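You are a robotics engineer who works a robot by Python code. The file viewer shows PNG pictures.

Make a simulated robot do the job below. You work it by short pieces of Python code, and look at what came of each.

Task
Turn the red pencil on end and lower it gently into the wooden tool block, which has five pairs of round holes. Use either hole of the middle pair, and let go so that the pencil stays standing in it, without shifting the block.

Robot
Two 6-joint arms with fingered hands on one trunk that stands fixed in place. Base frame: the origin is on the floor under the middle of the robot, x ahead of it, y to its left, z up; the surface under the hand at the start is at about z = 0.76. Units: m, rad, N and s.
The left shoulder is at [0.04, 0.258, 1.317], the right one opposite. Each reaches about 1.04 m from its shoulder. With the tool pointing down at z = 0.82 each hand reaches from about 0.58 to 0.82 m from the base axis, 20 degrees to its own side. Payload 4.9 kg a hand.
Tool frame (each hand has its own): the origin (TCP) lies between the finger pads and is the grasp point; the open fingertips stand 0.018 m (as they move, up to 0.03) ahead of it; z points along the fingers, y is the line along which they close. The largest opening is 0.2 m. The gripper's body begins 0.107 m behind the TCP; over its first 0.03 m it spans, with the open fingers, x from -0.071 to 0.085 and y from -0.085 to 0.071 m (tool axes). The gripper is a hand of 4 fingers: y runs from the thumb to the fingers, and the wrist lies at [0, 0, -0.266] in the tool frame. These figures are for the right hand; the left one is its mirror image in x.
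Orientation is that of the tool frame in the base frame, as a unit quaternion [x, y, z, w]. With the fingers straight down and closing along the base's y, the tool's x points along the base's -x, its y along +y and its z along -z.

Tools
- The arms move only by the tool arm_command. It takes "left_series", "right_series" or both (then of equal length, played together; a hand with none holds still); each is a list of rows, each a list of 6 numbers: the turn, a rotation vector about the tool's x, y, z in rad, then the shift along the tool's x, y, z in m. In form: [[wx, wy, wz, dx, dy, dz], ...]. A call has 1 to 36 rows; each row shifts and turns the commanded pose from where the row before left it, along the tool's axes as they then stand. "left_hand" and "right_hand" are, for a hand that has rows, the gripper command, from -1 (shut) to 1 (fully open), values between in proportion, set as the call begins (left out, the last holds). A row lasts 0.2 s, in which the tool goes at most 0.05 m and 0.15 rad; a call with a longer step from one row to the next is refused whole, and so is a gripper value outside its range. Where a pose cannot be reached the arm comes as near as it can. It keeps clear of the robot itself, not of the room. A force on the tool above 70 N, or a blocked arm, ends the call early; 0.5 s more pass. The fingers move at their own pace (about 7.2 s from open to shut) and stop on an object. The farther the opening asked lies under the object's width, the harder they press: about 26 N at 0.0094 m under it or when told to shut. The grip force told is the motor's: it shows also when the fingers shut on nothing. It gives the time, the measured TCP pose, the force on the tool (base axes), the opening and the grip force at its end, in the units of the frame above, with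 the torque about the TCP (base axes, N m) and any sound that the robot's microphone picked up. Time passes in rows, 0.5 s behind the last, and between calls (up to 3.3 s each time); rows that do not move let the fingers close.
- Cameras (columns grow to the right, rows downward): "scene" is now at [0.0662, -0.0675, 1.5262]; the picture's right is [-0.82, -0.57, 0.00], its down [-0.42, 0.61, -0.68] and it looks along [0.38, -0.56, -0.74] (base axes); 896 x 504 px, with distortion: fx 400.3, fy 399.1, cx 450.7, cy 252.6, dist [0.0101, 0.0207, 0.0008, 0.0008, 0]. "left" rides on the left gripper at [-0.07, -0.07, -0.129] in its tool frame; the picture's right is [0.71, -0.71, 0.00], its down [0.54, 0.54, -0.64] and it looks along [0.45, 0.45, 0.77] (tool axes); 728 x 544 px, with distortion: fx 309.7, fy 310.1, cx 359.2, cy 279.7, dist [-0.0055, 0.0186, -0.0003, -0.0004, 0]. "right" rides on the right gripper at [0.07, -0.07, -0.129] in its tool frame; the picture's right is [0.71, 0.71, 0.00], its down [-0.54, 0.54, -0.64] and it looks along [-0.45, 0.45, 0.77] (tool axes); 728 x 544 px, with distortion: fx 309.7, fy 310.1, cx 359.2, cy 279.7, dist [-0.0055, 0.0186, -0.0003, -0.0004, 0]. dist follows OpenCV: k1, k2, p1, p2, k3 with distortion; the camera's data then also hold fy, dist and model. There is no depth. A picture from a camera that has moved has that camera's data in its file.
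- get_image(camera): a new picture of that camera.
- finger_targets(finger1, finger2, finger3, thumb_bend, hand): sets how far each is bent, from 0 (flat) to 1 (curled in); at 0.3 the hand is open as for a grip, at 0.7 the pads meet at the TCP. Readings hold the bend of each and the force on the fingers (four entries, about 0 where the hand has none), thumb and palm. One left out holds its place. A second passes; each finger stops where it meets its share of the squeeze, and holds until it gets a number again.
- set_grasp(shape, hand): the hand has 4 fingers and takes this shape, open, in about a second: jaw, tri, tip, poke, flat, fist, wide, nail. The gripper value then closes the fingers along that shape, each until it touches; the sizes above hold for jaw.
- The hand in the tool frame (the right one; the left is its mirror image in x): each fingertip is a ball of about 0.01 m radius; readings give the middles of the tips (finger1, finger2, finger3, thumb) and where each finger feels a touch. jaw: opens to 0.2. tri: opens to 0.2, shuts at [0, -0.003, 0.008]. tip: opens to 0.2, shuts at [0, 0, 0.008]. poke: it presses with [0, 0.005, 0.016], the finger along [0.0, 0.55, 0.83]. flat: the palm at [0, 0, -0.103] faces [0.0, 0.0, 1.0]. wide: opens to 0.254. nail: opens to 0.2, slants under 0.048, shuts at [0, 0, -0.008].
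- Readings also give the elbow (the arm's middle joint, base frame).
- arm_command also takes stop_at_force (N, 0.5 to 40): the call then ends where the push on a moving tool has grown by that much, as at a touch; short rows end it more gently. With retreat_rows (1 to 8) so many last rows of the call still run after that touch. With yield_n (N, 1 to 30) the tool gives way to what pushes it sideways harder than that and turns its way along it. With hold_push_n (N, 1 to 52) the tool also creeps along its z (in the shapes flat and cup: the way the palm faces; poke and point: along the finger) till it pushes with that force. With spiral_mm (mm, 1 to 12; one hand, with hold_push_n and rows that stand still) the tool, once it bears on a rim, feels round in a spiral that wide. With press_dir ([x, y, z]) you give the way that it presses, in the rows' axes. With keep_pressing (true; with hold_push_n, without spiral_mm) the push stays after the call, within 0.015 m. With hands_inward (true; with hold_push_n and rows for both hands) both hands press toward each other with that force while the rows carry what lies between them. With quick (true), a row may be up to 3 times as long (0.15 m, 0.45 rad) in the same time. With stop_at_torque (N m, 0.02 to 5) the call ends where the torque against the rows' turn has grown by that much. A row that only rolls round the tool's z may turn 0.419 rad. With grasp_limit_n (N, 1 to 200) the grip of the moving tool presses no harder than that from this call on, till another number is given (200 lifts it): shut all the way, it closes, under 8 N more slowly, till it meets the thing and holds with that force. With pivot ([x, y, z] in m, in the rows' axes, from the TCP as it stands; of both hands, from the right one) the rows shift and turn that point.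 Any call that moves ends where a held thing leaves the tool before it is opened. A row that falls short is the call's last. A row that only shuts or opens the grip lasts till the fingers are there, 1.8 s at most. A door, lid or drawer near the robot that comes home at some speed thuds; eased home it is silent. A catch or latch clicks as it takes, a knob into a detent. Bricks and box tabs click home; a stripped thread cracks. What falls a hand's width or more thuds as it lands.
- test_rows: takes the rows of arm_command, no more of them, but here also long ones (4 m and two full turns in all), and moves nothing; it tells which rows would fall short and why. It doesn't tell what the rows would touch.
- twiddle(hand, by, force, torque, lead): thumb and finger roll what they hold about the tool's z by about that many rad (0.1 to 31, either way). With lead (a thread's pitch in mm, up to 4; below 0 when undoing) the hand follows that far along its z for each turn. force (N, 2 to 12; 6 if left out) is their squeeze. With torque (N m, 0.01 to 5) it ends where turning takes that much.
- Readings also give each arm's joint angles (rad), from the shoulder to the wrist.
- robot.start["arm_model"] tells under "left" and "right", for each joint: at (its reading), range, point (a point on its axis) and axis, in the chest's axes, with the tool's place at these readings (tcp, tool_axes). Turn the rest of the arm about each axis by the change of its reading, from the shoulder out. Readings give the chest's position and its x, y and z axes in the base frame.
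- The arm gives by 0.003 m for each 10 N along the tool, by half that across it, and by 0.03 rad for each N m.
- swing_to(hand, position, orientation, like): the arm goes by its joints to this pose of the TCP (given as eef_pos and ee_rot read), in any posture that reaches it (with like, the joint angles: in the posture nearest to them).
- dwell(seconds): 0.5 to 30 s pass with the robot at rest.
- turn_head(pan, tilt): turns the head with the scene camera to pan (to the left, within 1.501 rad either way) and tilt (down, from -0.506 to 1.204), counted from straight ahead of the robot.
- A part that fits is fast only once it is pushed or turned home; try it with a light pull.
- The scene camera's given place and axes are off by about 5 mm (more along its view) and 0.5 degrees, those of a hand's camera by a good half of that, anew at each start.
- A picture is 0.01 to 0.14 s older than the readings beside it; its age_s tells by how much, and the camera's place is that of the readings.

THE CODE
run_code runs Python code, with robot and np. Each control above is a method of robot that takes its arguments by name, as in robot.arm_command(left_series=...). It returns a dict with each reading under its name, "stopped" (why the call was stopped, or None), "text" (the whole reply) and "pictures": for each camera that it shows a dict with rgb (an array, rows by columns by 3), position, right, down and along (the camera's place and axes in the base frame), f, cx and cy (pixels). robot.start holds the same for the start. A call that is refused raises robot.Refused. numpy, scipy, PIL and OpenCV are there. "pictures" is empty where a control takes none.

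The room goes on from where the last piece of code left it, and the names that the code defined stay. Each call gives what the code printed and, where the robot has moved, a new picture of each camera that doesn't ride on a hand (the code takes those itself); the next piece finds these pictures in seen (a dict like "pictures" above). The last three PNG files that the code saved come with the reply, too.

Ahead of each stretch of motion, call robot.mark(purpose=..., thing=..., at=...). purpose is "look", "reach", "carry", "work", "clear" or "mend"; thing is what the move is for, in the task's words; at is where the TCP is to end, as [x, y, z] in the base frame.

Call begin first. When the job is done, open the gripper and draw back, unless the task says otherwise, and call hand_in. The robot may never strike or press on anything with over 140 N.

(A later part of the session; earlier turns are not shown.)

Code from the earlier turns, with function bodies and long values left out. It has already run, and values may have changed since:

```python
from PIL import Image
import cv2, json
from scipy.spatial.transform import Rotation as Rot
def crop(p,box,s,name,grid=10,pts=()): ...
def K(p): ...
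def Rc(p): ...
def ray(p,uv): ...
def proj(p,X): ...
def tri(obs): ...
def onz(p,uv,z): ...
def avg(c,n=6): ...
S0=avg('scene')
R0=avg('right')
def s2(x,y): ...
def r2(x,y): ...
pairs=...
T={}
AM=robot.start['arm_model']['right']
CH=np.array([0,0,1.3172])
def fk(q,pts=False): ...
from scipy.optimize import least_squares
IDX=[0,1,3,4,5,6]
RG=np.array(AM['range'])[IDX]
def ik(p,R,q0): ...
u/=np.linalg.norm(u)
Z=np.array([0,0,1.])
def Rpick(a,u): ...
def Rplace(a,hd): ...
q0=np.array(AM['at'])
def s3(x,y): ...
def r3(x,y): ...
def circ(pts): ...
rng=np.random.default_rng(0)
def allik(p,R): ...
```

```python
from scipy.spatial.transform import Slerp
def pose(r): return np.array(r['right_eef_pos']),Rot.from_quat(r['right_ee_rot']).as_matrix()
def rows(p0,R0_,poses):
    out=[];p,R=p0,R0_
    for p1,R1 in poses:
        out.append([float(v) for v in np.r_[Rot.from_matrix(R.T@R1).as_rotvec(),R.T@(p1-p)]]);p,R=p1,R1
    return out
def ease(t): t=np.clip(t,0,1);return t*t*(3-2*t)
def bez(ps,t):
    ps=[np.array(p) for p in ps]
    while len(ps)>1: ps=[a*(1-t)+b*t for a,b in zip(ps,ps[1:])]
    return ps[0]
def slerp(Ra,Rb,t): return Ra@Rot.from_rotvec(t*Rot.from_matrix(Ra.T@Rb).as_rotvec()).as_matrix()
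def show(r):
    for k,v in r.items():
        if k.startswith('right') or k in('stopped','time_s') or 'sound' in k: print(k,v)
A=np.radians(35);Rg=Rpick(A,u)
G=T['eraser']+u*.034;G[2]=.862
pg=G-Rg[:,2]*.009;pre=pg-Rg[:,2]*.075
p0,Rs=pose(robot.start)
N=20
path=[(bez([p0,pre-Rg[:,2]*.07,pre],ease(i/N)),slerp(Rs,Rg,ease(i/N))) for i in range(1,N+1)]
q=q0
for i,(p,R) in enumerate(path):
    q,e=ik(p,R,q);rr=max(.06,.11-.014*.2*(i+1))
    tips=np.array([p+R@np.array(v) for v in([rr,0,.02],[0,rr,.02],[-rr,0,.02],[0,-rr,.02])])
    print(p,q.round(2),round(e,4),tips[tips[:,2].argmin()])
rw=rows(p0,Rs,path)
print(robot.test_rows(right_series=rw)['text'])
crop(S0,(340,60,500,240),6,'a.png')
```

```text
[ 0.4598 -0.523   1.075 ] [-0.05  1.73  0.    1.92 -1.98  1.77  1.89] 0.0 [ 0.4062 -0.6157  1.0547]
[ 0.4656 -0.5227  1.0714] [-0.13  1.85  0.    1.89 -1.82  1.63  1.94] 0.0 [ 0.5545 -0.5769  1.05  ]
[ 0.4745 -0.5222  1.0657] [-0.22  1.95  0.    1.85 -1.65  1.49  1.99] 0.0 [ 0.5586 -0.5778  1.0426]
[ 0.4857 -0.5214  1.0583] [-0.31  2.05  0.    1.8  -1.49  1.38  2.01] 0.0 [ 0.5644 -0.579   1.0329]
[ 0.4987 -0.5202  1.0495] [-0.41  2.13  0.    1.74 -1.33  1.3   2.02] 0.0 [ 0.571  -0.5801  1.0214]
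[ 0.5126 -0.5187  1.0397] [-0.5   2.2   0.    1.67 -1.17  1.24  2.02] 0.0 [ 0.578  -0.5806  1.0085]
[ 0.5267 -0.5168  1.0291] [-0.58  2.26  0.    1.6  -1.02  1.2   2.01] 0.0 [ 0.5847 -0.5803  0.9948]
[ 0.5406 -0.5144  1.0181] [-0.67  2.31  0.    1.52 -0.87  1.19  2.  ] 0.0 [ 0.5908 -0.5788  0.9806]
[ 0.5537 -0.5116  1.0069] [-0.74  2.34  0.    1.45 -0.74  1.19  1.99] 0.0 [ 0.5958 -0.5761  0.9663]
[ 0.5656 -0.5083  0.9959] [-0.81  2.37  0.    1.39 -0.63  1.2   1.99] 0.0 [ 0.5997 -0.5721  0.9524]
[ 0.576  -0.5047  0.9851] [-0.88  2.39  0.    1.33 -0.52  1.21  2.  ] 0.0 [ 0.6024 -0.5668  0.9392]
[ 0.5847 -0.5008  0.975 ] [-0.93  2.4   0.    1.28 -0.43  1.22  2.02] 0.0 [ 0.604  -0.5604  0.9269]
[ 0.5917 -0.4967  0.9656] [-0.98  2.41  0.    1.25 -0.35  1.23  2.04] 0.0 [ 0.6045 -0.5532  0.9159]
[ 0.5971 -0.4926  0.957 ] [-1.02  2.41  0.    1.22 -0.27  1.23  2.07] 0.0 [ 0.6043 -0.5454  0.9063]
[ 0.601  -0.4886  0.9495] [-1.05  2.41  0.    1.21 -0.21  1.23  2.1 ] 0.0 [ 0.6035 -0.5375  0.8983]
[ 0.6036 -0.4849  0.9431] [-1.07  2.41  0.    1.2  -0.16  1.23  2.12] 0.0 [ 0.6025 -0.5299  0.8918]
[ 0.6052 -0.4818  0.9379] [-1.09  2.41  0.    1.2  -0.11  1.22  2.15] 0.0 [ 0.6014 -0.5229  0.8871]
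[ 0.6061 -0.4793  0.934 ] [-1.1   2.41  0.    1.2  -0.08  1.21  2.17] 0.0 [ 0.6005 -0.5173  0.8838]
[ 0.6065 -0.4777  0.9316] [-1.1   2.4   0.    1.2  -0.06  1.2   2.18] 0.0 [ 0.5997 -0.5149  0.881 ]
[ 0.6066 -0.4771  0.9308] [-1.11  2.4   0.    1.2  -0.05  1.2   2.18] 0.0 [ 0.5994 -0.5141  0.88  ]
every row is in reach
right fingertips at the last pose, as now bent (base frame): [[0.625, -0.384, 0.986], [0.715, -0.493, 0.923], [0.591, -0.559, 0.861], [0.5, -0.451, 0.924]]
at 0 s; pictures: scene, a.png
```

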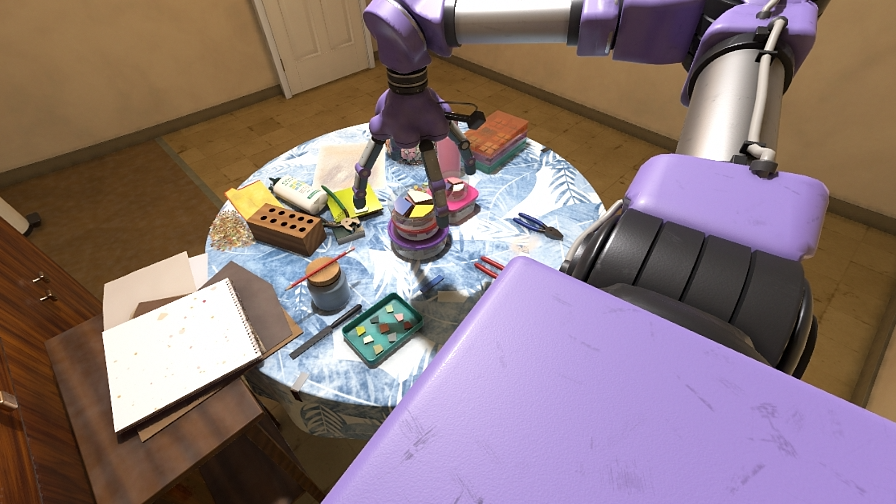

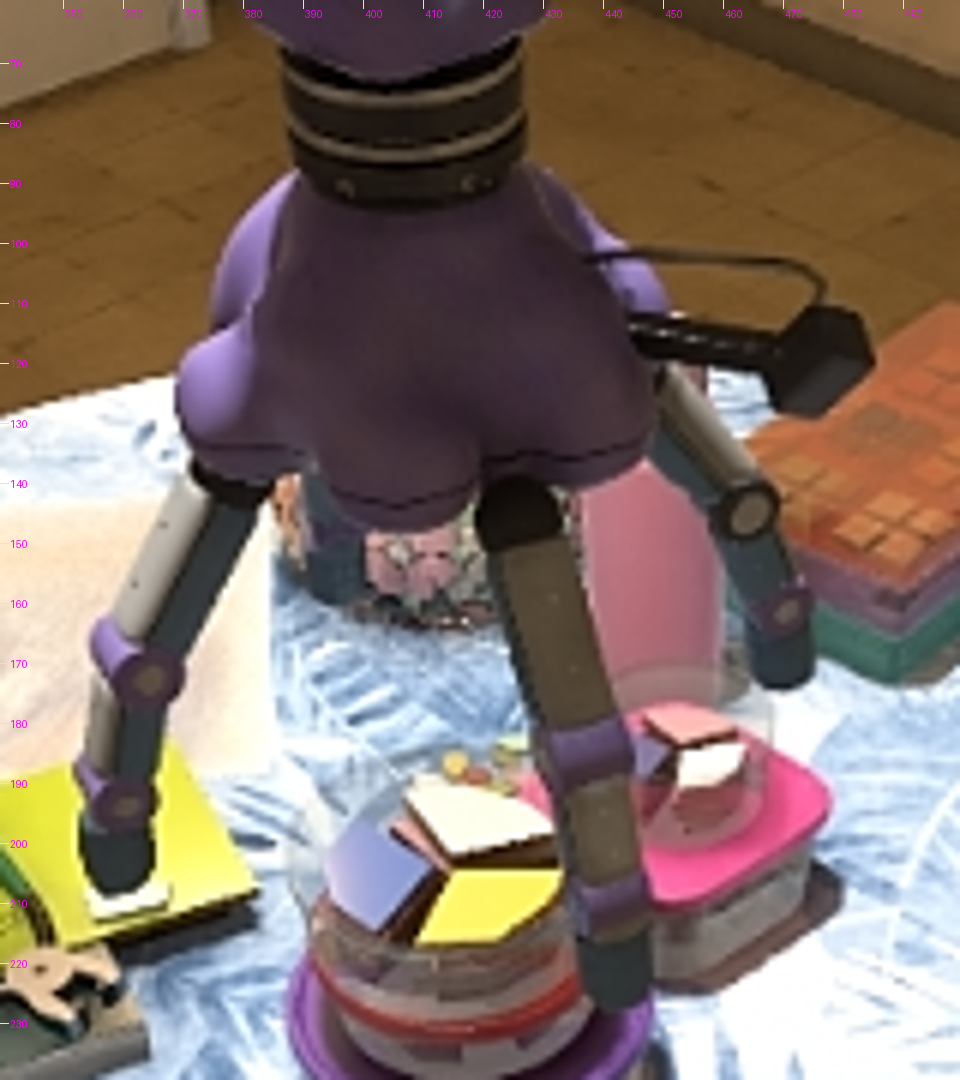

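```python
qu=q.copy()
for a in (25,30,35):
    a=np.radians(a);R=Rpick(a,u)
    qg,e=ik(G-R[:,2]*.009,R,qu);print('pick',round(np.degrees(a)),qg.round(2),round(e,4),fk(qg,1)[2][3])
    for hd in (-60,-45,-30,-15,0,20):
        q2,e=ik(np.array([.843,-.446,.905]),Rplace(a,np.radians(hd)),qg);q3,e3=ik(np.array([.843,-.446,1.0]),Rplace(a,np.radians(hd)),q2);print('  place',hd,q2.round(2),round(e,4),q3.round(2),round(e3,4),fk(q2,1)[2][[3,5]].ravel().round(2))
qd,e=ik(pre,Rg,[.45,.6,0,1.2,-2.7,2.1,2.5]);print(qd,e)
for t in np.linspace(0,1,11):
    p,R,J=fk(q0*(1-t)+qd*t,1);print(p,R[:,2],J[3])
```

```text
pick 25 [-1.15  2.55  0.    1.31  0.02  0.9   2.36] 0.0044 [ 0.3358 -0.4672  1.413 ]
  place -60 [-1.04  2.57  0.    1.66  0.43 -0.78  1.62] 0.2325 [-0.88  2.57  0.    1.74  0.58 -0.8   1.45] 0.2139 [ 0.33 -0.46  1.45  0.53 -0.46  1.1 ]
  place -45 [-1.08  2.57  0.    1.63  0.19 -0.79  1.68] 0.1909 [-0.92  2.57  0.    1.72  0.34 -0.78  1.5 ] 0.1702 [ 0.33 -0.46  1.43  0.52 -0.47  1.08]
  place -30 [-1.13  2.57  0.    1.58 -0.06 -0.79  1.77] 0.1504 [-0.96  2.57  0.    1.67  0.08 -0.74  1.58] 0.1275 [ 0.34 -0.46  1.42  0.53 -0.48  1.07]
  place -15 [-1.15  2.57  0.    1.53 -0.31 -0.76  1.84] 0.1135 [-1.    2.57  0.    1.6  -0.23 -0.7   1.71] 0.0874 [ 0.34 -0.46  1.41  0.54 -0.49  1.07]
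  place 0 [-1.15  2.57  0.    1.49 -0.59 -0.71  1.94] 0.0868 [-1.06  2.57  0.    1.5  -0.6  -0.67  1.94] 0.0524 [ 0.34 -0.46  1.41  0.55 -0.5   1.08]
  place 20 [-1.15  2.57  0.    1.4  -1.04 -0.68  2.18] 0.0818 [-1.15  2.57  0.    1.29 -1.17 -0.76  2.39] 0.022 [ 0.34 -0.46  1.41  0.57 -0.51  1.09]
pick 30 [-1.15  2.51  0.    1.31  0.08  0.94  2.27] 0.0124 [ 0.3277 -0.4796  1.4094]
  place -60 [-1.02  2.57  0.    1.65  0.46 -0.68  1.57] 0.2264 [-0.86  2.57  0.    1.72  0.64 -0.69  1.37] 0.2089 [ 0.32 -0.46  1.45  0.53 -0.46  1.11]
  place -45 [-1.06  2.57  0.    1.62  0.19 -0.68  1.65] 0.1865 [-0.9   2.57  0.    1.7   0.37 -0.66  1.44] 0.167 [ 0.33 -0.46  1.44  0.53 -0.47  1.1 ]
  place -30 [-1.11  2.57  0.    1.57 -0.08 -0.67  1.74] 0.1476 [-0.93  2.57  0.    1.66  0.09 -0.62  1.53] 0.1261 [ 0.33 -0.46  1.43  0.54 -0.48  1.08]
  place -15 [-1.15  2.57  0.    1.51 -0.38 -0.66  1.87] 0.1116 [-0.98  2.57  0.    1.59 -0.26 -0.57  1.69] 0.0878 [ 0.34 -0.46  1.41  0.54 -0.49  1.07]
  place 0 [-1.15  2.57  0.    1.46 -0.68 -0.63  1.99] 0.0839 [-1.03  2.57  0.    1.49 -0.7  -0.55  1.97] 0.0545 [ 0.34 -0.46  1.41  0.56 -0.5   1.08]
  place 20 [-1.15  2.57  0.    1.38 -1.16 -0.62  2.26] 0.0755 [-1.14  2.57  0.    1.27 -1.33 -0.68  2.49] 0.0253 [ 0.34 -0.46  1.41  0.58 -0.52  1.1 ]
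pick 35 [-1.15  2.47  0.    1.31  0.13  0.99  2.18] 0.0214 [ 0.3198 -0.491   1.4058]
  place -60 [-1.01  2.57  0.    1.63  0.5  -0.57  1.51] 0.2205 [-0.85  2.57  0.    1.7   0.72 -0.59  1.27] 0.204 [ 0.32 -0.46  1.46  0.54 -0.47  1.12]
  place -45 [-1.05  2.57  0.    1.6   0.2  -0.57  1.61] 0.1827 [-0.88  2.57  0.    1.68  0.43 -0.55  1.35] 0.1644 [ 0.33 -0.46  1.45  0.54 -0.47  1.11]
  place -30 [-1.09  2.57  0.    1.56 -0.1  -0.56  1.73] 0.1458 [-0.91  2.57  0.    1.64  0.11 -0.5   1.47] 0.1256 [ 0.33 -0.46  1.43  0.54 -0.48  1.09]
  place -15 [-1.14  2.57  0.    1.49 -0.45 -0.55  1.9 ] 0.1116 [-0.96  2.57  0.    1.57 -0.29 -0.45  1.67] 0.0894 [ 0.34 -0.46  1.42  0.55 -0.5   1.08]
  place 0 [-1.15  2.57  0.    1.43 -0.8  -0.54  2.07] 0.0838 [-1.01  2.57  0.    1.48 -0.83 -0.43  2.04] 0.0583 [ 0.34 -0.46  1.41  0.56 -0.51  1.09]
  place 20 [-1.15  2.57  0.    1.35 -1.3  -0.57  2.37] 0.0721 [-1.11  2.57  0.    1.27 -1.51 -0.61  2.62] 0.0314 [ 0.34 -0.46  1.41  0.58 -0.53  1.11]
[ 0.497   0.7389  0.      1.2016 -2.6573  2.223   2.4259] 8.80515524274491e-09
[ 0.4588 -0.5223  1.0764] [ 0.0001 -0.     -1.    ] [ 0.0748 -0.6271  1.372 ]
[ 0.4762 -0.5415  1.0747] [ 0.0463  0.0429 -0.998 ] [ 0.0724 -0.6308  1.3373]
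[ 0.4914 -0.5578  1.0688] [ 0.0849  0.0883 -0.9925] [ 0.0739 -0.6309  1.3024]
[ 0.5051 -0.5702  1.0588] [ 0.1158  0.1371 -0.9838] [ 0.0791 -0.6275  1.268 ]
[ 0.5182 -0.5775  1.045 ] [ 0.1391  0.1895 -0.972 ] [ 0.088  -0.6204  1.2348]
[ 0.5313 -0.5788  1.028 ] [ 0.1548  0.2459 -0.9569] [ 0.1004 -0.6099  1.2033]
[ 0.5449 -0.5734  1.0086] [ 0.1626  0.3058 -0.9381] [ 0.1159 -0.596   1.1741]
[ 0.5593 -0.5607  0.988 ] [ 0.1625  0.3687 -0.9152] [ 0.1341 -0.5788  1.1478]
[ 0.5746 -0.5404  0.9674] [ 0.1539  0.4335 -0.8879] [ 0.1546 -0.5585  1.1248]
[ 0.5905 -0.5125  0.9479] [ 0.1365  0.4989 -0.8558] [ 0.1769 -0.5353  1.1055]
[ 0.6066 -0.4771  0.9308] [ 0.1099  0.563  -0.8192] [ 0.2004 -0.5094  1.0903]
at 0 s; pictures: none, as the robot has not moved
```

```python
p1=np.array([.597,-.497,1.012])
qd,e=ik(p1,Rg,qd);print(qd,e)
low=[]
for t in np.linspace(0,1,21):
    p,R=fk(q0*(1-t)+qd*t)
    low.append(min((p+R@np.array(v))[2] for v in([.11,0,.008],[0,.11,.008],[-.11,0,.008],[0,-.11,.008]))-.012)
print(np.round(low,3))
assert min(low)>.92 and e<1e-4
robot.mark(purpose='reach',thing='red pencil',at=[float(v) for v in pg])
r=robot.swing_to(hand='right',position=[float(v) for v in p1],orientation=[float(v) for v in Rot.from_matrix(Rg).as_quat()],like=[float(v) for v in qd])
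show(r);r1=r
R1=avg('right');S1=avg('scene')
Image.fromarray(R1['rgb']).resize((1456,1088),Image.BICUBIC).save('b.png')
print({k:v for k,v in R1.items() if k!='rgb'})
```

```text
[ 0.5564  0.8331  0.      1.2629 -2.6705  2.3867  2.4017] 8.246914050078082e-12
[1.056 1.056 1.054 1.051 1.048 1.044 1.04  1.035 1.029 1.024 1.019 1.013
 1.003 0.993 0.983 0.973 0.963 0.953 0.945 0.937 0.93 ]
stopped None
time_s 3.4
right_eef_pos [0.5969, -0.4974, 1.0122]
right_ee_rot [0.736, 0.606, 0.232, -0.192]
right_wrist_force [-0.2, 0.1, 0.8]
right_torque [-0.03, -0.03, -0.02]
right_width 0.1998
right_finger_force 0.1
right_shape jaw
right_bend [0.3, 0.3, 0.3, 0.3]
right_finger forces [0.1, 0.1, 0.0, 0.0, 0.1, 0.0]
right_fingertips [[0.1093, 0.0007, 0.0073], [-0.0004, 0.1088, 0.0081], [-0.1094, 0.0001, 0.0078], [0.0005, -0.1101, 0.0073]]
right_joint angles [0.557, 0.833, 0.0, 1.264, -2.669, 2.388, 2.403]
right_elbow [0.2009, -0.5341, 1.1229]
{'position': array([ 0.526 , -0.5   ,  1.1568]), 'right': array([0.8059, 0.4305, 0.4063]), 'down': array([ 0.3746, -0.9024,  0.2132]), 'along': array([ 0.4585, -0.0195, -0.8885]), 'f': 309.7, 'cx': 359.2, 'cy': 279.7, 'fy': 310.1, 'dist': array([-0.0055,  0.0186, -0.0003, -0.0004,  0.    ]), 'model': 'radial', 'age_s': 0.122}
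at 3 s; pictures: scene, b.png
```

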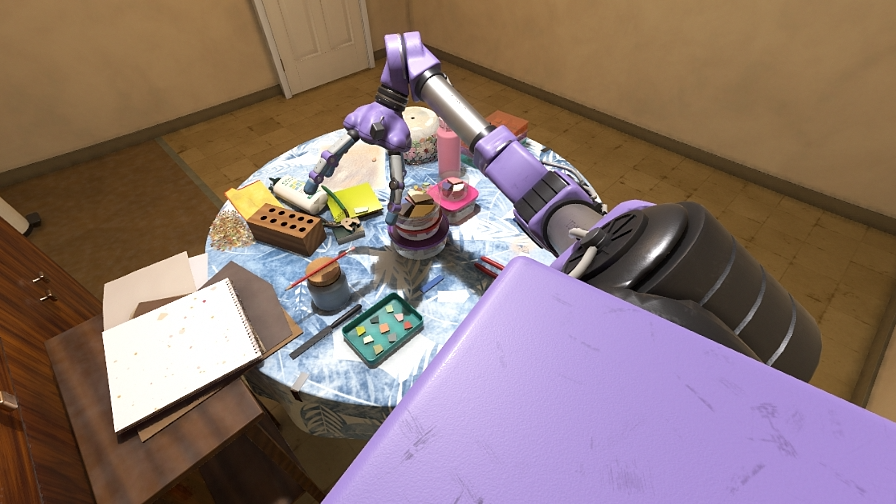

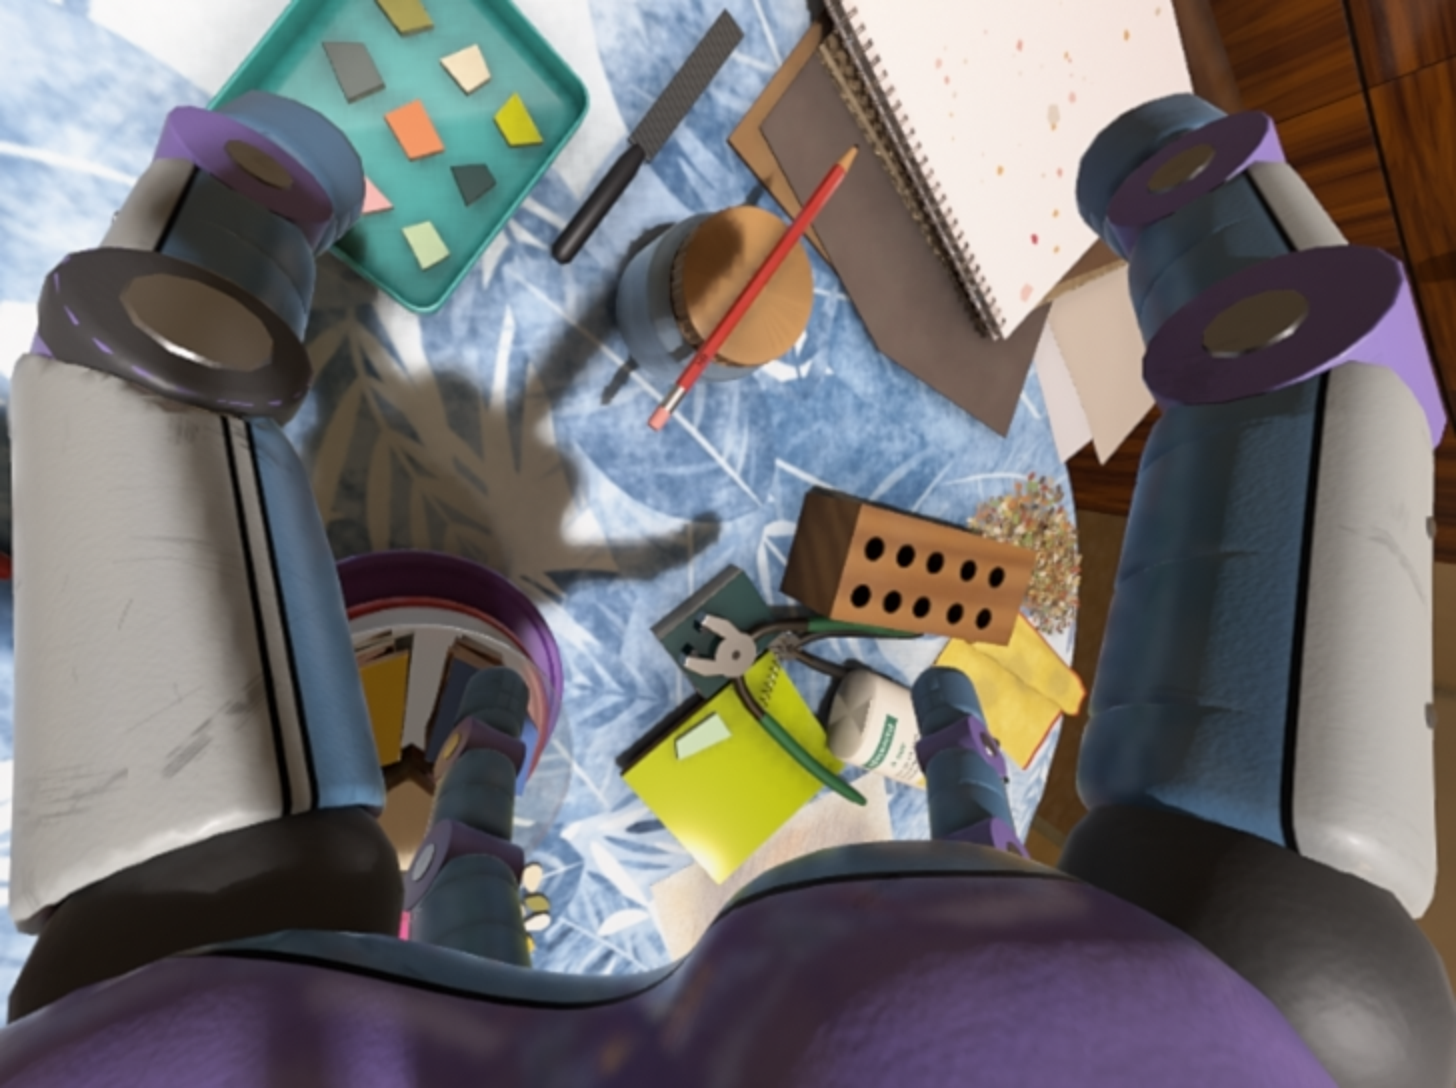

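```python
crop(R1,(310,65,440,225),7,'a.png',pts=[proj(R1,T[k])[0] for k in('eraser','ferr','cone','tip','lid')])
crop(R1,(385,235,525,330),9,'b.png',pts=[proj(R1,T[k])[0] for k in T])
def blob(p,uv,rad=7,thr=None):
    g=p['rgb'][...,0].astype(float);x,y=int(round(uv[0])),int(round(uv[1]))
    s=8;w=cv2.resize(g[y-rad:y+rad+1,x-rad:x+rad+1],None,fx=s,fy=s,interpolation=cv2.INTER_CUBIC)
    t=thr or (np.percentile(w,75)+w.min())/2
    n,l,st,c=cv2.connectedComponentsWithStats((w<t).astype(np.uint8))
    i=1+np.argmin(np.linalg.norm(c[1:]-w.shape[0]/2,axis=1))
    return (c[i]+.5)/s-.5+[x-rad,y-rad]
H=[a+b for a in 'AB' for b in '12345']
OB={'S0':{},'R0':{},'R1':{}}
for k,(a,b) in pairs.items():
    OB['S0'][k]=s2(*a);OB['R0'][k]=r2(*b)
for k in H:
    OB['S0'][k]=blob(S0,OB['S0'][k],5);OB['R0'][k]=blob(R0,OB['R0'][k],6)
    OB['R1'][k]=blob(R1,blob(R1,proj(R1,T[k])[0],8),8)
    print(k,OB['R1'][k],*tri([(R0,OB['R0'][k]),(R1,OB['R1'][k])]))
```

```text
A1 [429.9847 297.538 ] [ 0.8107 -0.489   0.8214] [array([ 0.3, -0.1]), array([-0. ,  0.4])]
A2 [445.676  300.4327] [ 0.8403 -0.4827  0.8199] [array([ 0.3, -0.1]), array([0. , 0.5])]
A3 [460.3611 303.1734] [ 0.8688 -0.4765  0.8193] [array([ 0.3, -0.1]), array([0. , 0.4])]
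A4 [477.0409 306.3526] [ 0.905  -0.4689  0.8173] [array([ 0.3, -0.1]), array([0. , 0.5])]
A5 [491.3013 308.9255] [ 0.939  -0.4618  0.8148] [array([ 0.4, -0.1]), array([0. , 0.5])]
B1 [436.7719 273.9247] [ 0.8039 -0.456   0.8209] [array([ 0.4, -0.1]), array([-0.1,  0.5])]
B2 [452.386  277.4948] [ 0.8331 -0.4496  0.8197] [array([ 0.4, -0.1]), array([-0.1,  0.6])]
B3 [467.1148 280.9353] [ 0.8627 -0.4432  0.8183] [array([ 0.4, -0.1]), array([-0.1,  0.6])]
B4 [483.6206 284.8779] [ 0.8973 -0.4357  0.8176] [array([ 0.4, -0.1]), array([-0.1,  0.6])]
B5 [497.7447 288.2298] [ 0.9289 -0.429   0.817 ] [array([ 0.5, -0.1]), array([-0. ,  0.6])]
at 3 s; pictures: a.png, b.png
```

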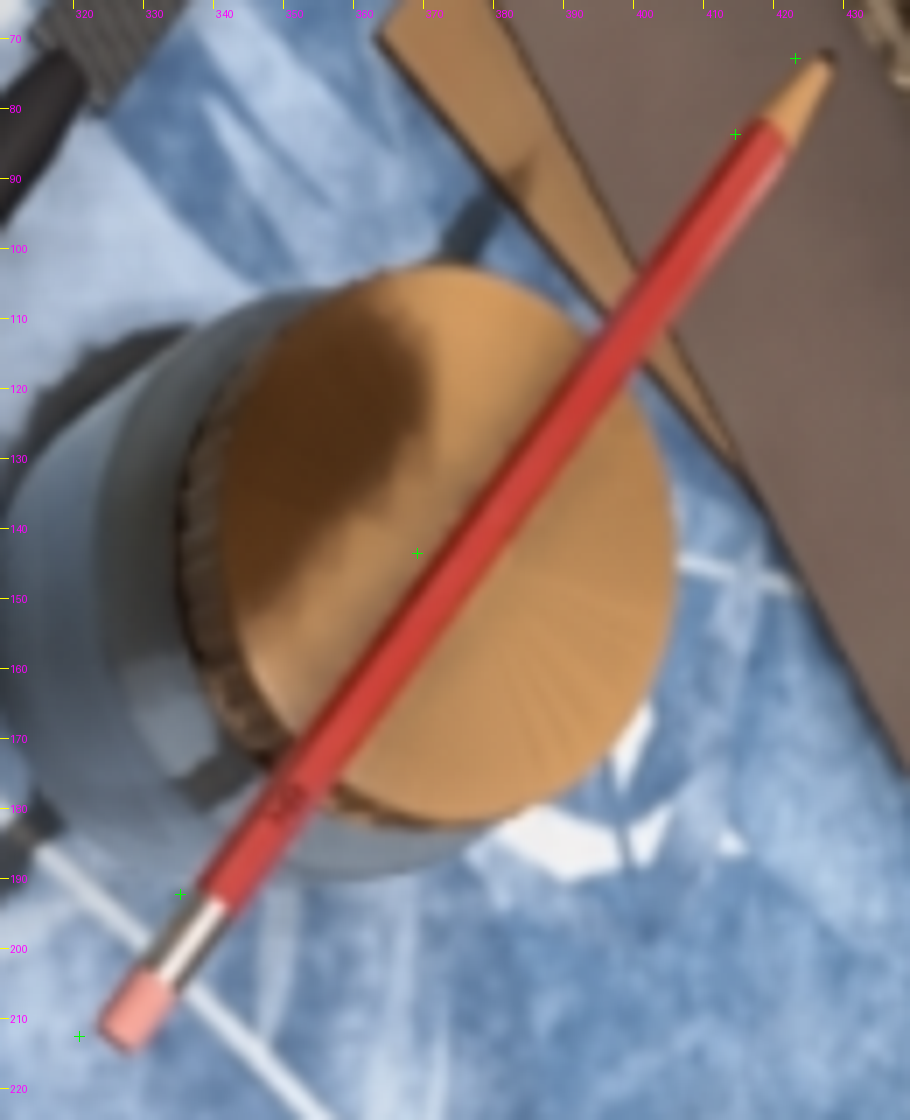

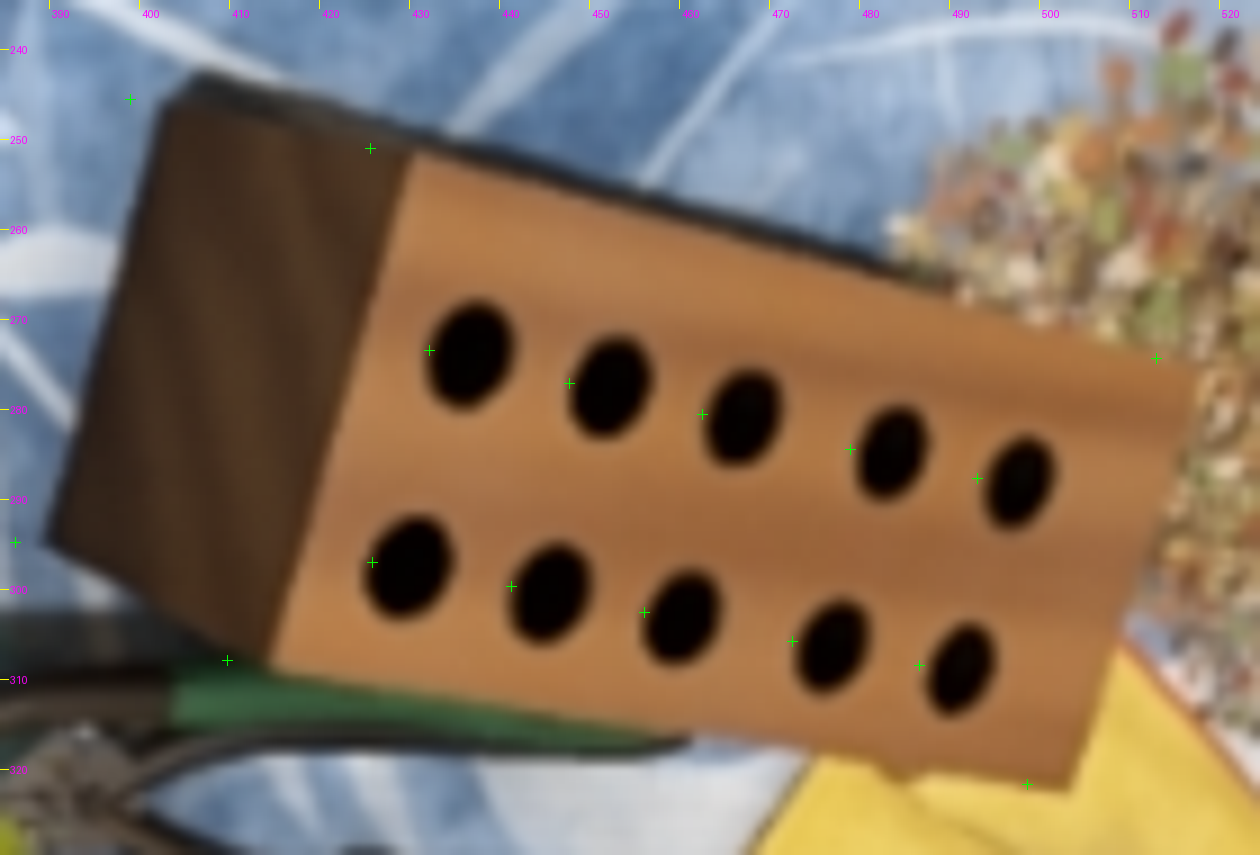

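```python
def cc(box,s): return lambda x,y: np.array([box[0]+x/s-.5,box[1]+y/s-.5])
f=cc((310,65),7)
OB['R1'].update(eraser=f(114,1040),ferr=f(219,902),cone=f(774,136),lid=f(449,543))
f=cc((385,235),9)
OB['R1'].update(c1=f(268,668),c2=f(413,150),c3=f(1203,366),c4=f(1069,793),b1=f(44,543),b2=f(165,103))
for n in('S0','R0'): OB[n].pop('tip',None)
V={'S0':S0,'R0':R0,'R1':R1}
def cblob(p,uv,rad,tol=45):
    x,y=int(round(uv[0])),int(round(uv[1]));s=6
    w=cv2.resize(p['rgb'][y-rad:y+rad+1,x-rad:x+rad+1].astype(np.float32),None,fx=s,fy=s,interpolation=cv2.INTER_CUBIC)[...,0]
    c0=w[w.shape[0]//2,w.shape[1]//2];t=(c0+np.median(w))/2
    n,l,st,c=cv2.connectedComponentsWithStats((w>t).astype(np.uint8));i=l[w.shape[0]//2,w.shape[1]//2]
    return (c[i]+.5)/s-.5+[x-rad,y-rad]
for k,(a,b,c) in {'tY':((360.5,330.5),(468,187),(259,60)),'tW':((368,339.5),(482,169),(233,34)),'tG':((389,308.5),(421,163),(212,122))}.items():
    OB['S0'][k]=cblob(S0,a,9);OB['R0'][k]=cblob(R0,b,13);OB['R1'][k]=cblob(R1,c,20)
def adj(p,c,n=None):
    q=dict(p);R=Rc(p);c=np.array(c)+(0 if n is None else n)
    q['position']=np.array(p['position'])+R@c[:3];R2=R@Rot.from_rotvec(c[3:]).as_matrix()
    q['right'],q['down'],q['along']=R2.T;return q
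EXTRA=[]
def ba(verbose=True):
    names=sorted({k for v in OB for k in OB[v] if sum(k in OB[w] for w in OB)>1});hv=[v for v in OB if v[0]=='R']
    X0=np.array([tri([(V[v],OB[v][k]) for v in OB if k in OB[v]])[0] for k in names])
    def un(x):
        cs,ch=x[:6],x[6:12];nn=x[12:12+6*len(hv)].reshape(-1,6);X=dict(zip(names,x[12+6*len(hv):].reshape(-1,3)))
        C={v:(adj(V[v],ch,nn[hv.index(v)]) if v[0]=='R' else adj(V[v],cs)) for v in OB};return cs,ch,nn,X,C
    def f(x):
        cs,ch,nn,X,C=un(x)
        r=[cs/[.003,.003,.006,.006,.006,.006],ch/[.002,.002,.003,.0035,.0035,.0035],(nn/[.0005,.0005,.0005,.0012,.0012,.0012]).ravel()]
        for v in OB:
            ks=[k for k in OB[v] if k in X]
            if not ks: continue
            sg=np.array([.2 if k in H else .6 for k in ks])[:,None]
            r.append(((proj(C[v],np.array([X[k] for k in ks]))-np.array([OB[v][k] for k in ks]))/sg).ravel())
        z=np.array([X[k][2] for k in H]);r.append((z-z.mean())/.0002)
        z=np.array([X[k][2] for k in('eraser','ferr','cone')]);r.append((z-z.mean())/.0005)
        for e in EXTRA: r.append(e(cs,ch,X,C))
        return np.concatenate(r)
    s=least_squares(f,np.r_[np.zeros(12+6*len(hv)),X0.ravel()],x_scale=.001)
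    cs,ch,nn,X,C=un(s.x);sd=np.sqrt(np.diag(np.linalg.inv(s.jac.T@s.jac)))
    SD=dict(zip(names,sd[12+6*len(hv):].reshape(-1,3)))
    if verbose:
        print('chi2',2*s.cost,len(s.fun)-len(s.x),'\ncs',cs,sd[:6],'\nch',ch,sd[6:12],'\n',nn)
        for k in names:
            if k not in H or k[1]=='3': print(k,X[k],SD[k])
    return cs,ch,X,C
cs,ch,X,C=ba()
```

```text
chi2 12.971521476398049 82 
cs [-0.0015 -0.0012 -0.0012  0.0055 -0.0041  0.0045] [0.0025 0.0026 0.0047 0.0031 0.0029 0.0034] 
ch [-0.0009  0.0001  0.0004 -0.0028  0.0017 -0.0006] [0.0011 0.0012 0.0026 0.002  0.002  0.0029] 
 [[ 0.      0.     -0.0001 -0.0001  0.0004 -0.0003]
 [-0.0001 -0.      0.0001 -0.0002 -0.0002  0.0003]]
A3 [ 0.8583 -0.4779  0.8298] [0.0034 0.0013 0.0037]
B3 [ 0.8512 -0.4457  0.8298] [0.0034 0.0014 0.0037]
b1 [ 0.7858 -0.5115  0.7657] [0.0037 0.0013 0.005 ]
b2 [ 0.772  -0.4368  0.7617] [0.0033 0.0015 0.0047]
c1 [ 0.7865 -0.5125  0.8314] [0.0037 0.0013 0.0045]
c2 [ 0.7703 -0.4364  0.8304] [0.0033 0.0015 0.0041]
c3 [ 0.9396 -0.399   0.831 ] [0.0048 0.0019 0.0042]
c4 [ 0.9592 -0.4741  0.8297] [0.0054 0.0016 0.0046]
cone [ 0.643  -0.3066  0.8668] [0.002  0.002  0.0032]
eraser [ 0.6123 -0.4632  0.8667] [0.0018 0.0013 0.0032]
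ferr [ 0.6173 -0.4396  0.8668] [0.0018 0.0013 0.0032]
lid [ 0.6272 -0.3788  0.8615] [0.002  0.0017 0.0034]
tG [ 0.4898 -0.4244  0.7699] [0.0015 0.0015 0.0037]
tW [ 0.4756 -0.3372  0.7696] [0.0015 0.0019 0.0036]
tY [ 0.5044 -0.3446  0.7697] [0.0015 0.0019 0.0036]
at 3 s; pictures: none, as the robot has not moved
```

```python
u=X['cone']-X['eraser'];u[2]=0;u/=np.linalg.norm(u)
Rg1=Rpick(A,u);G=X['eraser']+u*.034;pg=G-Rg1[:,2]*.008
p2=pg-Rg1[:,2]*.042
N=16
path=[(bez([p1,p2+np.array([0,-.005,.05]),p2],ease(i/N)),slerp(Rg,Rg1,ease(i/N))) for i in range(1,N+1)]
rw=rows(p1,Rg,path)
t=robot.test_rows(right_series=rw)['text'];print(t);assert 'every row is in reach' in t
robot.mark(purpose='reach',thing='red pencil',at=[float(v) for v in pg])
r=robot.arm_command(right_series=rw,right_hand=0.0,grasp_limit_n=12)
show(r);r2_=r;print(p2)
cmd=(p2,Rg1)
R2=avg('right');S2=avg('scene')
Image.fromarray(R2['rgb']).resize((1456,1088),Image.BICUBIC).save('b.png')
crop(S2,(260,130,460,330),6,'a.png')
```

```text
every row is in reach
right fingertips at the last pose, as now bent (base frame): [[0.631, -0.366, 0.964], [0.721, -0.474, 0.901], [0.597, -0.541, 0.839], [0.506, -0.432, 0.901]]
stopped None
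time_s 7.0
right_eef_pos [0.6133, -0.4582, 0.9071]
right_ee_rot [0.737, 0.606, 0.233, -0.191]
right_wrist_force [-0.7, -0.4, 0.5]
right_torque [0.01, 0.0, -0.02]
right_width 0.0986
right_finger_force 0.1
right_shape jaw
right_bend [0.5, 0.5, 0.5, 0.5]
right_finger forces [0.1, 0.0, 0.0, 0.0, 0.0, 0.0]
right_fingertips [[0.0588, 0.0004, 0.0076], [0.0006, 0.0588, 0.0075], [-0.0592, 0.0002, 0.0077], [0.0004, -0.0599, 0.008]]
right_joint angles [0.489, 0.688, 0.0, 1.192, -2.676, 2.178, 2.447]
right_elbow [0.2055, -0.4951, 1.0787]
right joints allow a turn about the tool's z of [0.524, -5.411]
[ 0.6133 -0.458   0.9077]
at 7 s; pictures: scene, b.png, a.png
```

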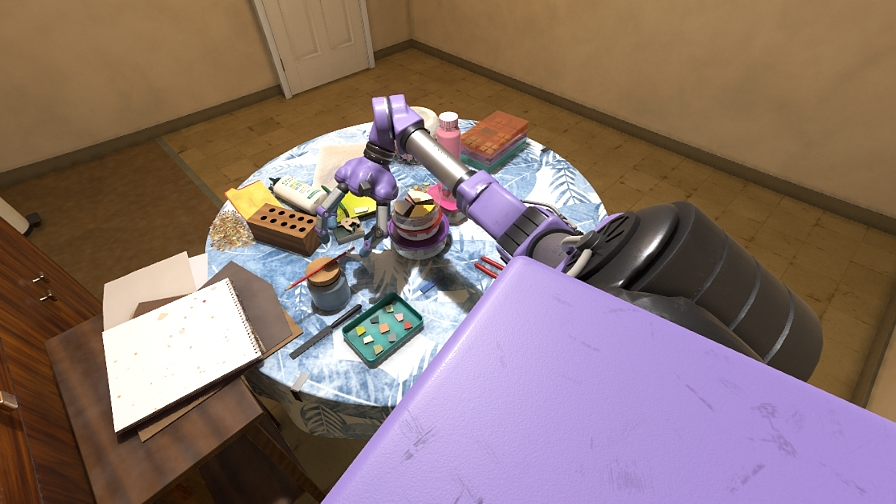

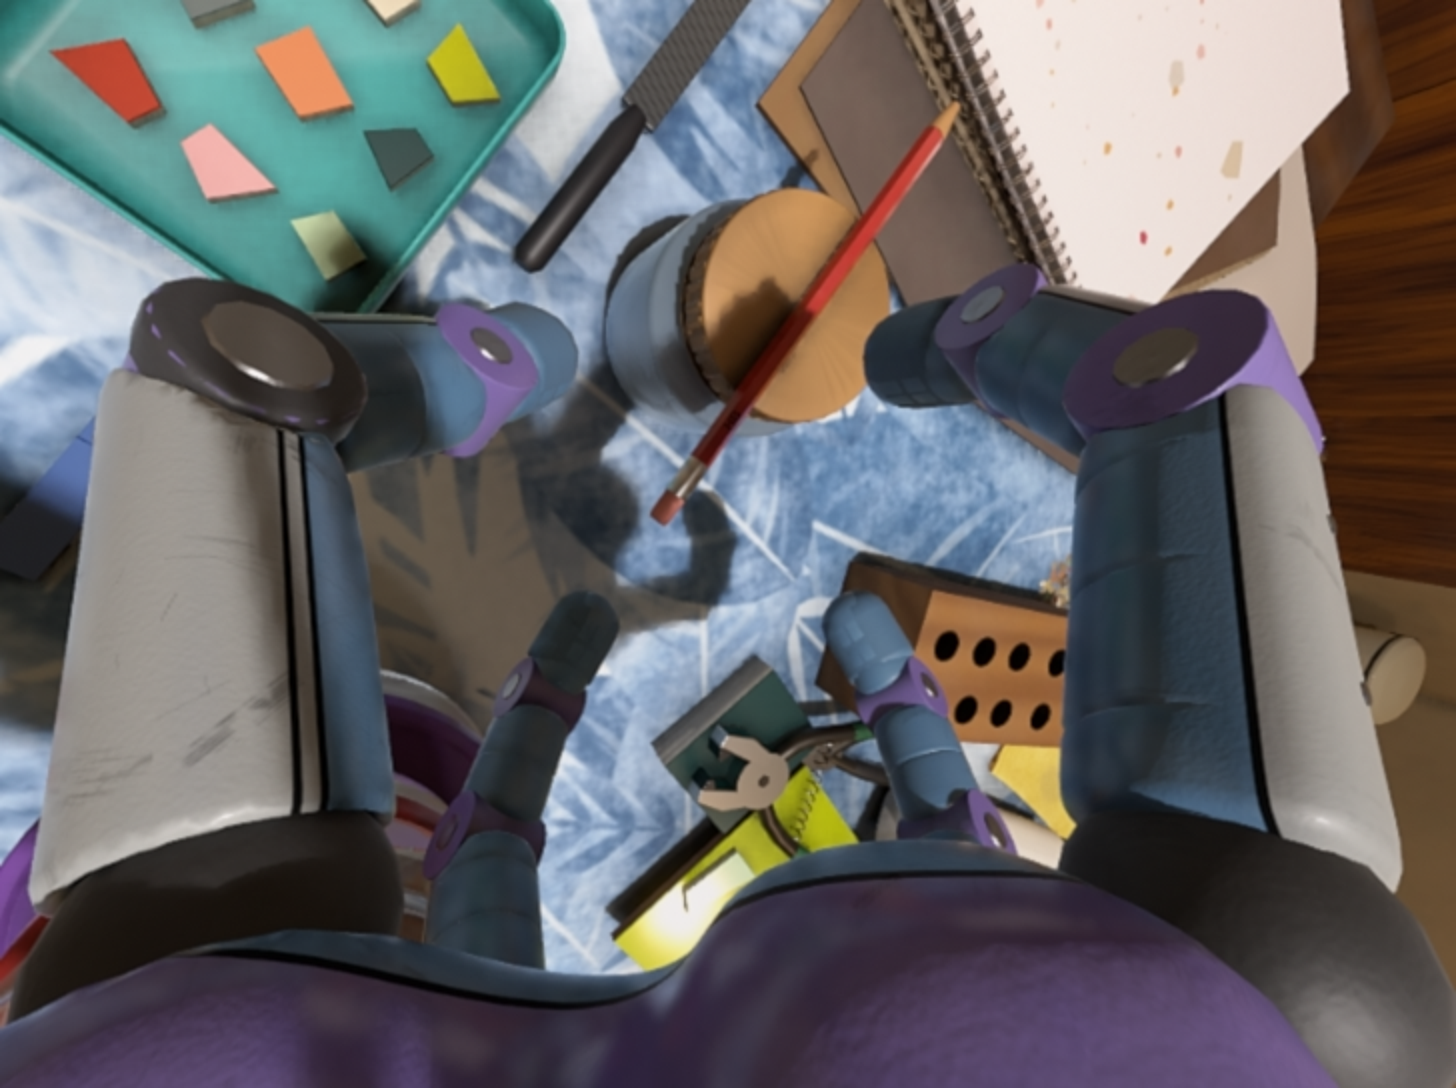

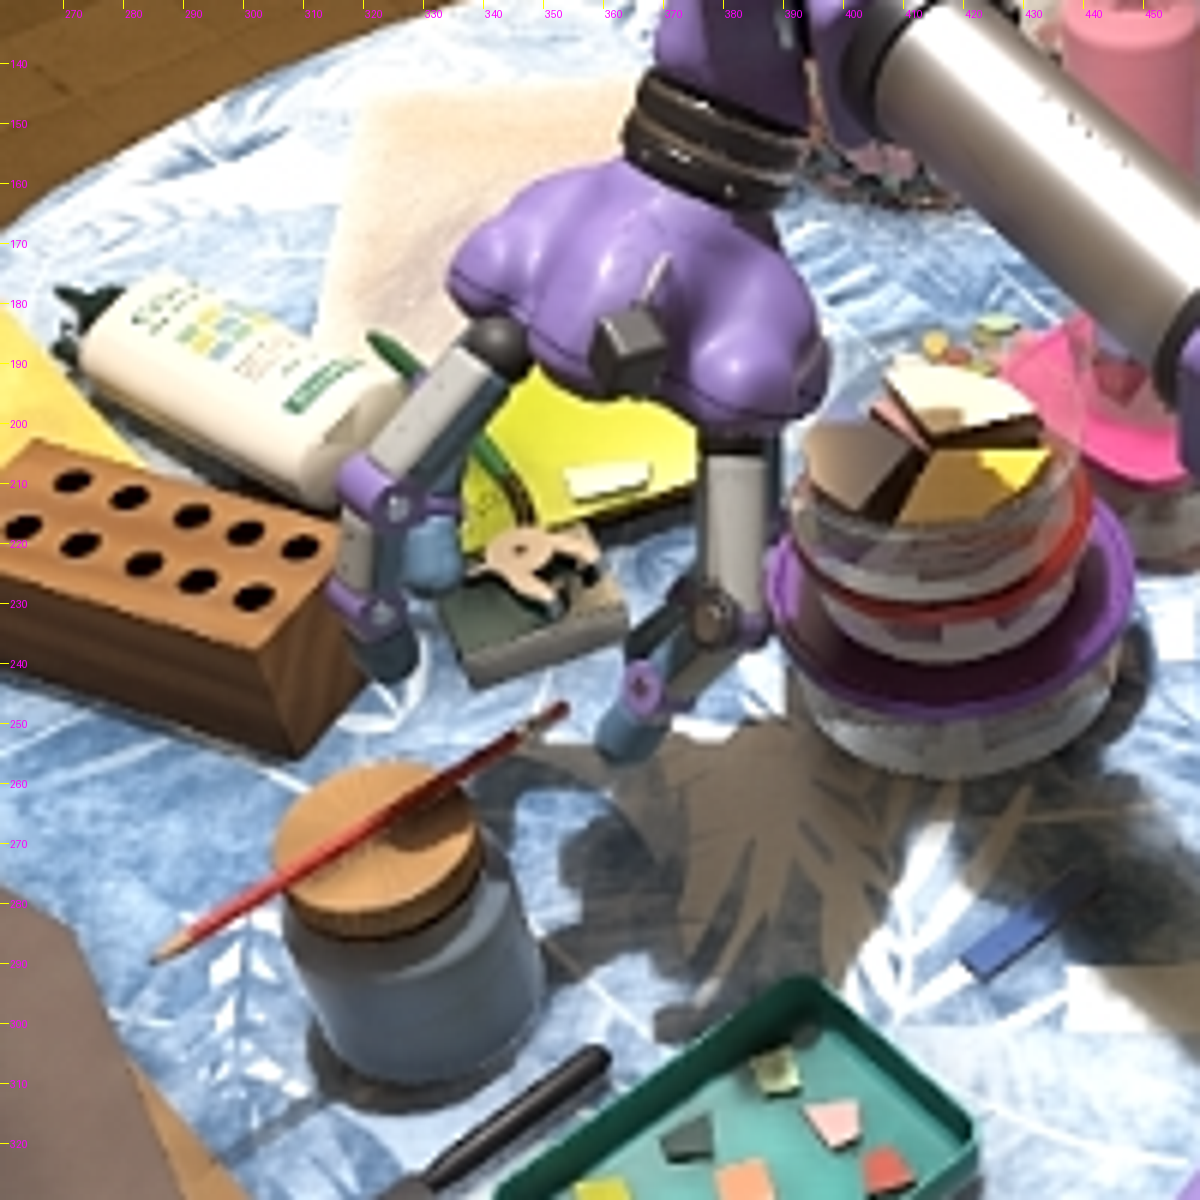

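```python
def toolcam(c=np.zeros(6)):
    al=np.radians(40);s=np.sqrt(.5)
    p=dict(R2);p.update(position=np.array([.07,-.07,-.129]),right=np.array([s,s,0]),along=np.array([-s*np.sin(al),s*np.sin(al),np.cos(al)]),down=np.array([-s*np.cos(al),s*np.cos(al),-np.sin(al)]))
    return adj(p,c)
for rr,pp in((robot.start,R0),(r1,R1),(r2_,R2)):
    p,R=pose(rr);Rt=Rc(pp)@Rc(toolcam()).T;print(Rt.T@(pp['position']-p),Rot.from_matrix(R.T@Rt).as_rotvec())
def sph(p,c,rad,n=24):
    d=c-p['position'];D=np.linalg.norm(d);d/=D;a=np.cross(d,p['down']);a/=np.linalg.norm(a);b=np.cross(d,a);al=np.arcsin(rad/D)
    return proj(p,np.array([p['position']+d*np.cos(al)+np.sin(al)*(a*np.cos(t)+b*np.sin(t)) for t in np.linspace(0,2*np.pi,n,endpoint=False)]))
tc=toolcam()
ims=[]
for pp,rr in((R1,.1095),(R2,.0593)):
    for v in([rr,0,.008],[0,rr,.008],[-rr,0,.008],[0,-rr,.008]):
        c=proj(tc,np.array(v))[0].round().astype(int)
        crop(pp,(c[0]-40,c[1]-40,c[0]+40,c[1]+40),5,'/tmp/t.png',pts=sph(tc,np.array(v),.01));ims.append(np.array(Image.open('/tmp/t.png')))
Image.fromarray(np.vstack([np.hstack(ims[:4]),np.hstack(ims[4:])])).save('a.png')
C2=adj(R2,ch)
crop(R2,(315,40,495,275),5,'b.png',pts=[proj(C2,X[k])[0] for k in('eraser','ferr','cone','lid')])
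```

```text
[ 0.0688 -0.0677 -0.1271] [-0.0001  0.0012  0.0002]
[ 0.0699 -0.0692 -0.1275] [-0.0014  0.0016  0.0012]
[ 0.0699 -0.0693 -0.1266] [ 0.0008  0.0008 -0.0014]
at 7 s; pictures: t.png, a.png, b.png
```

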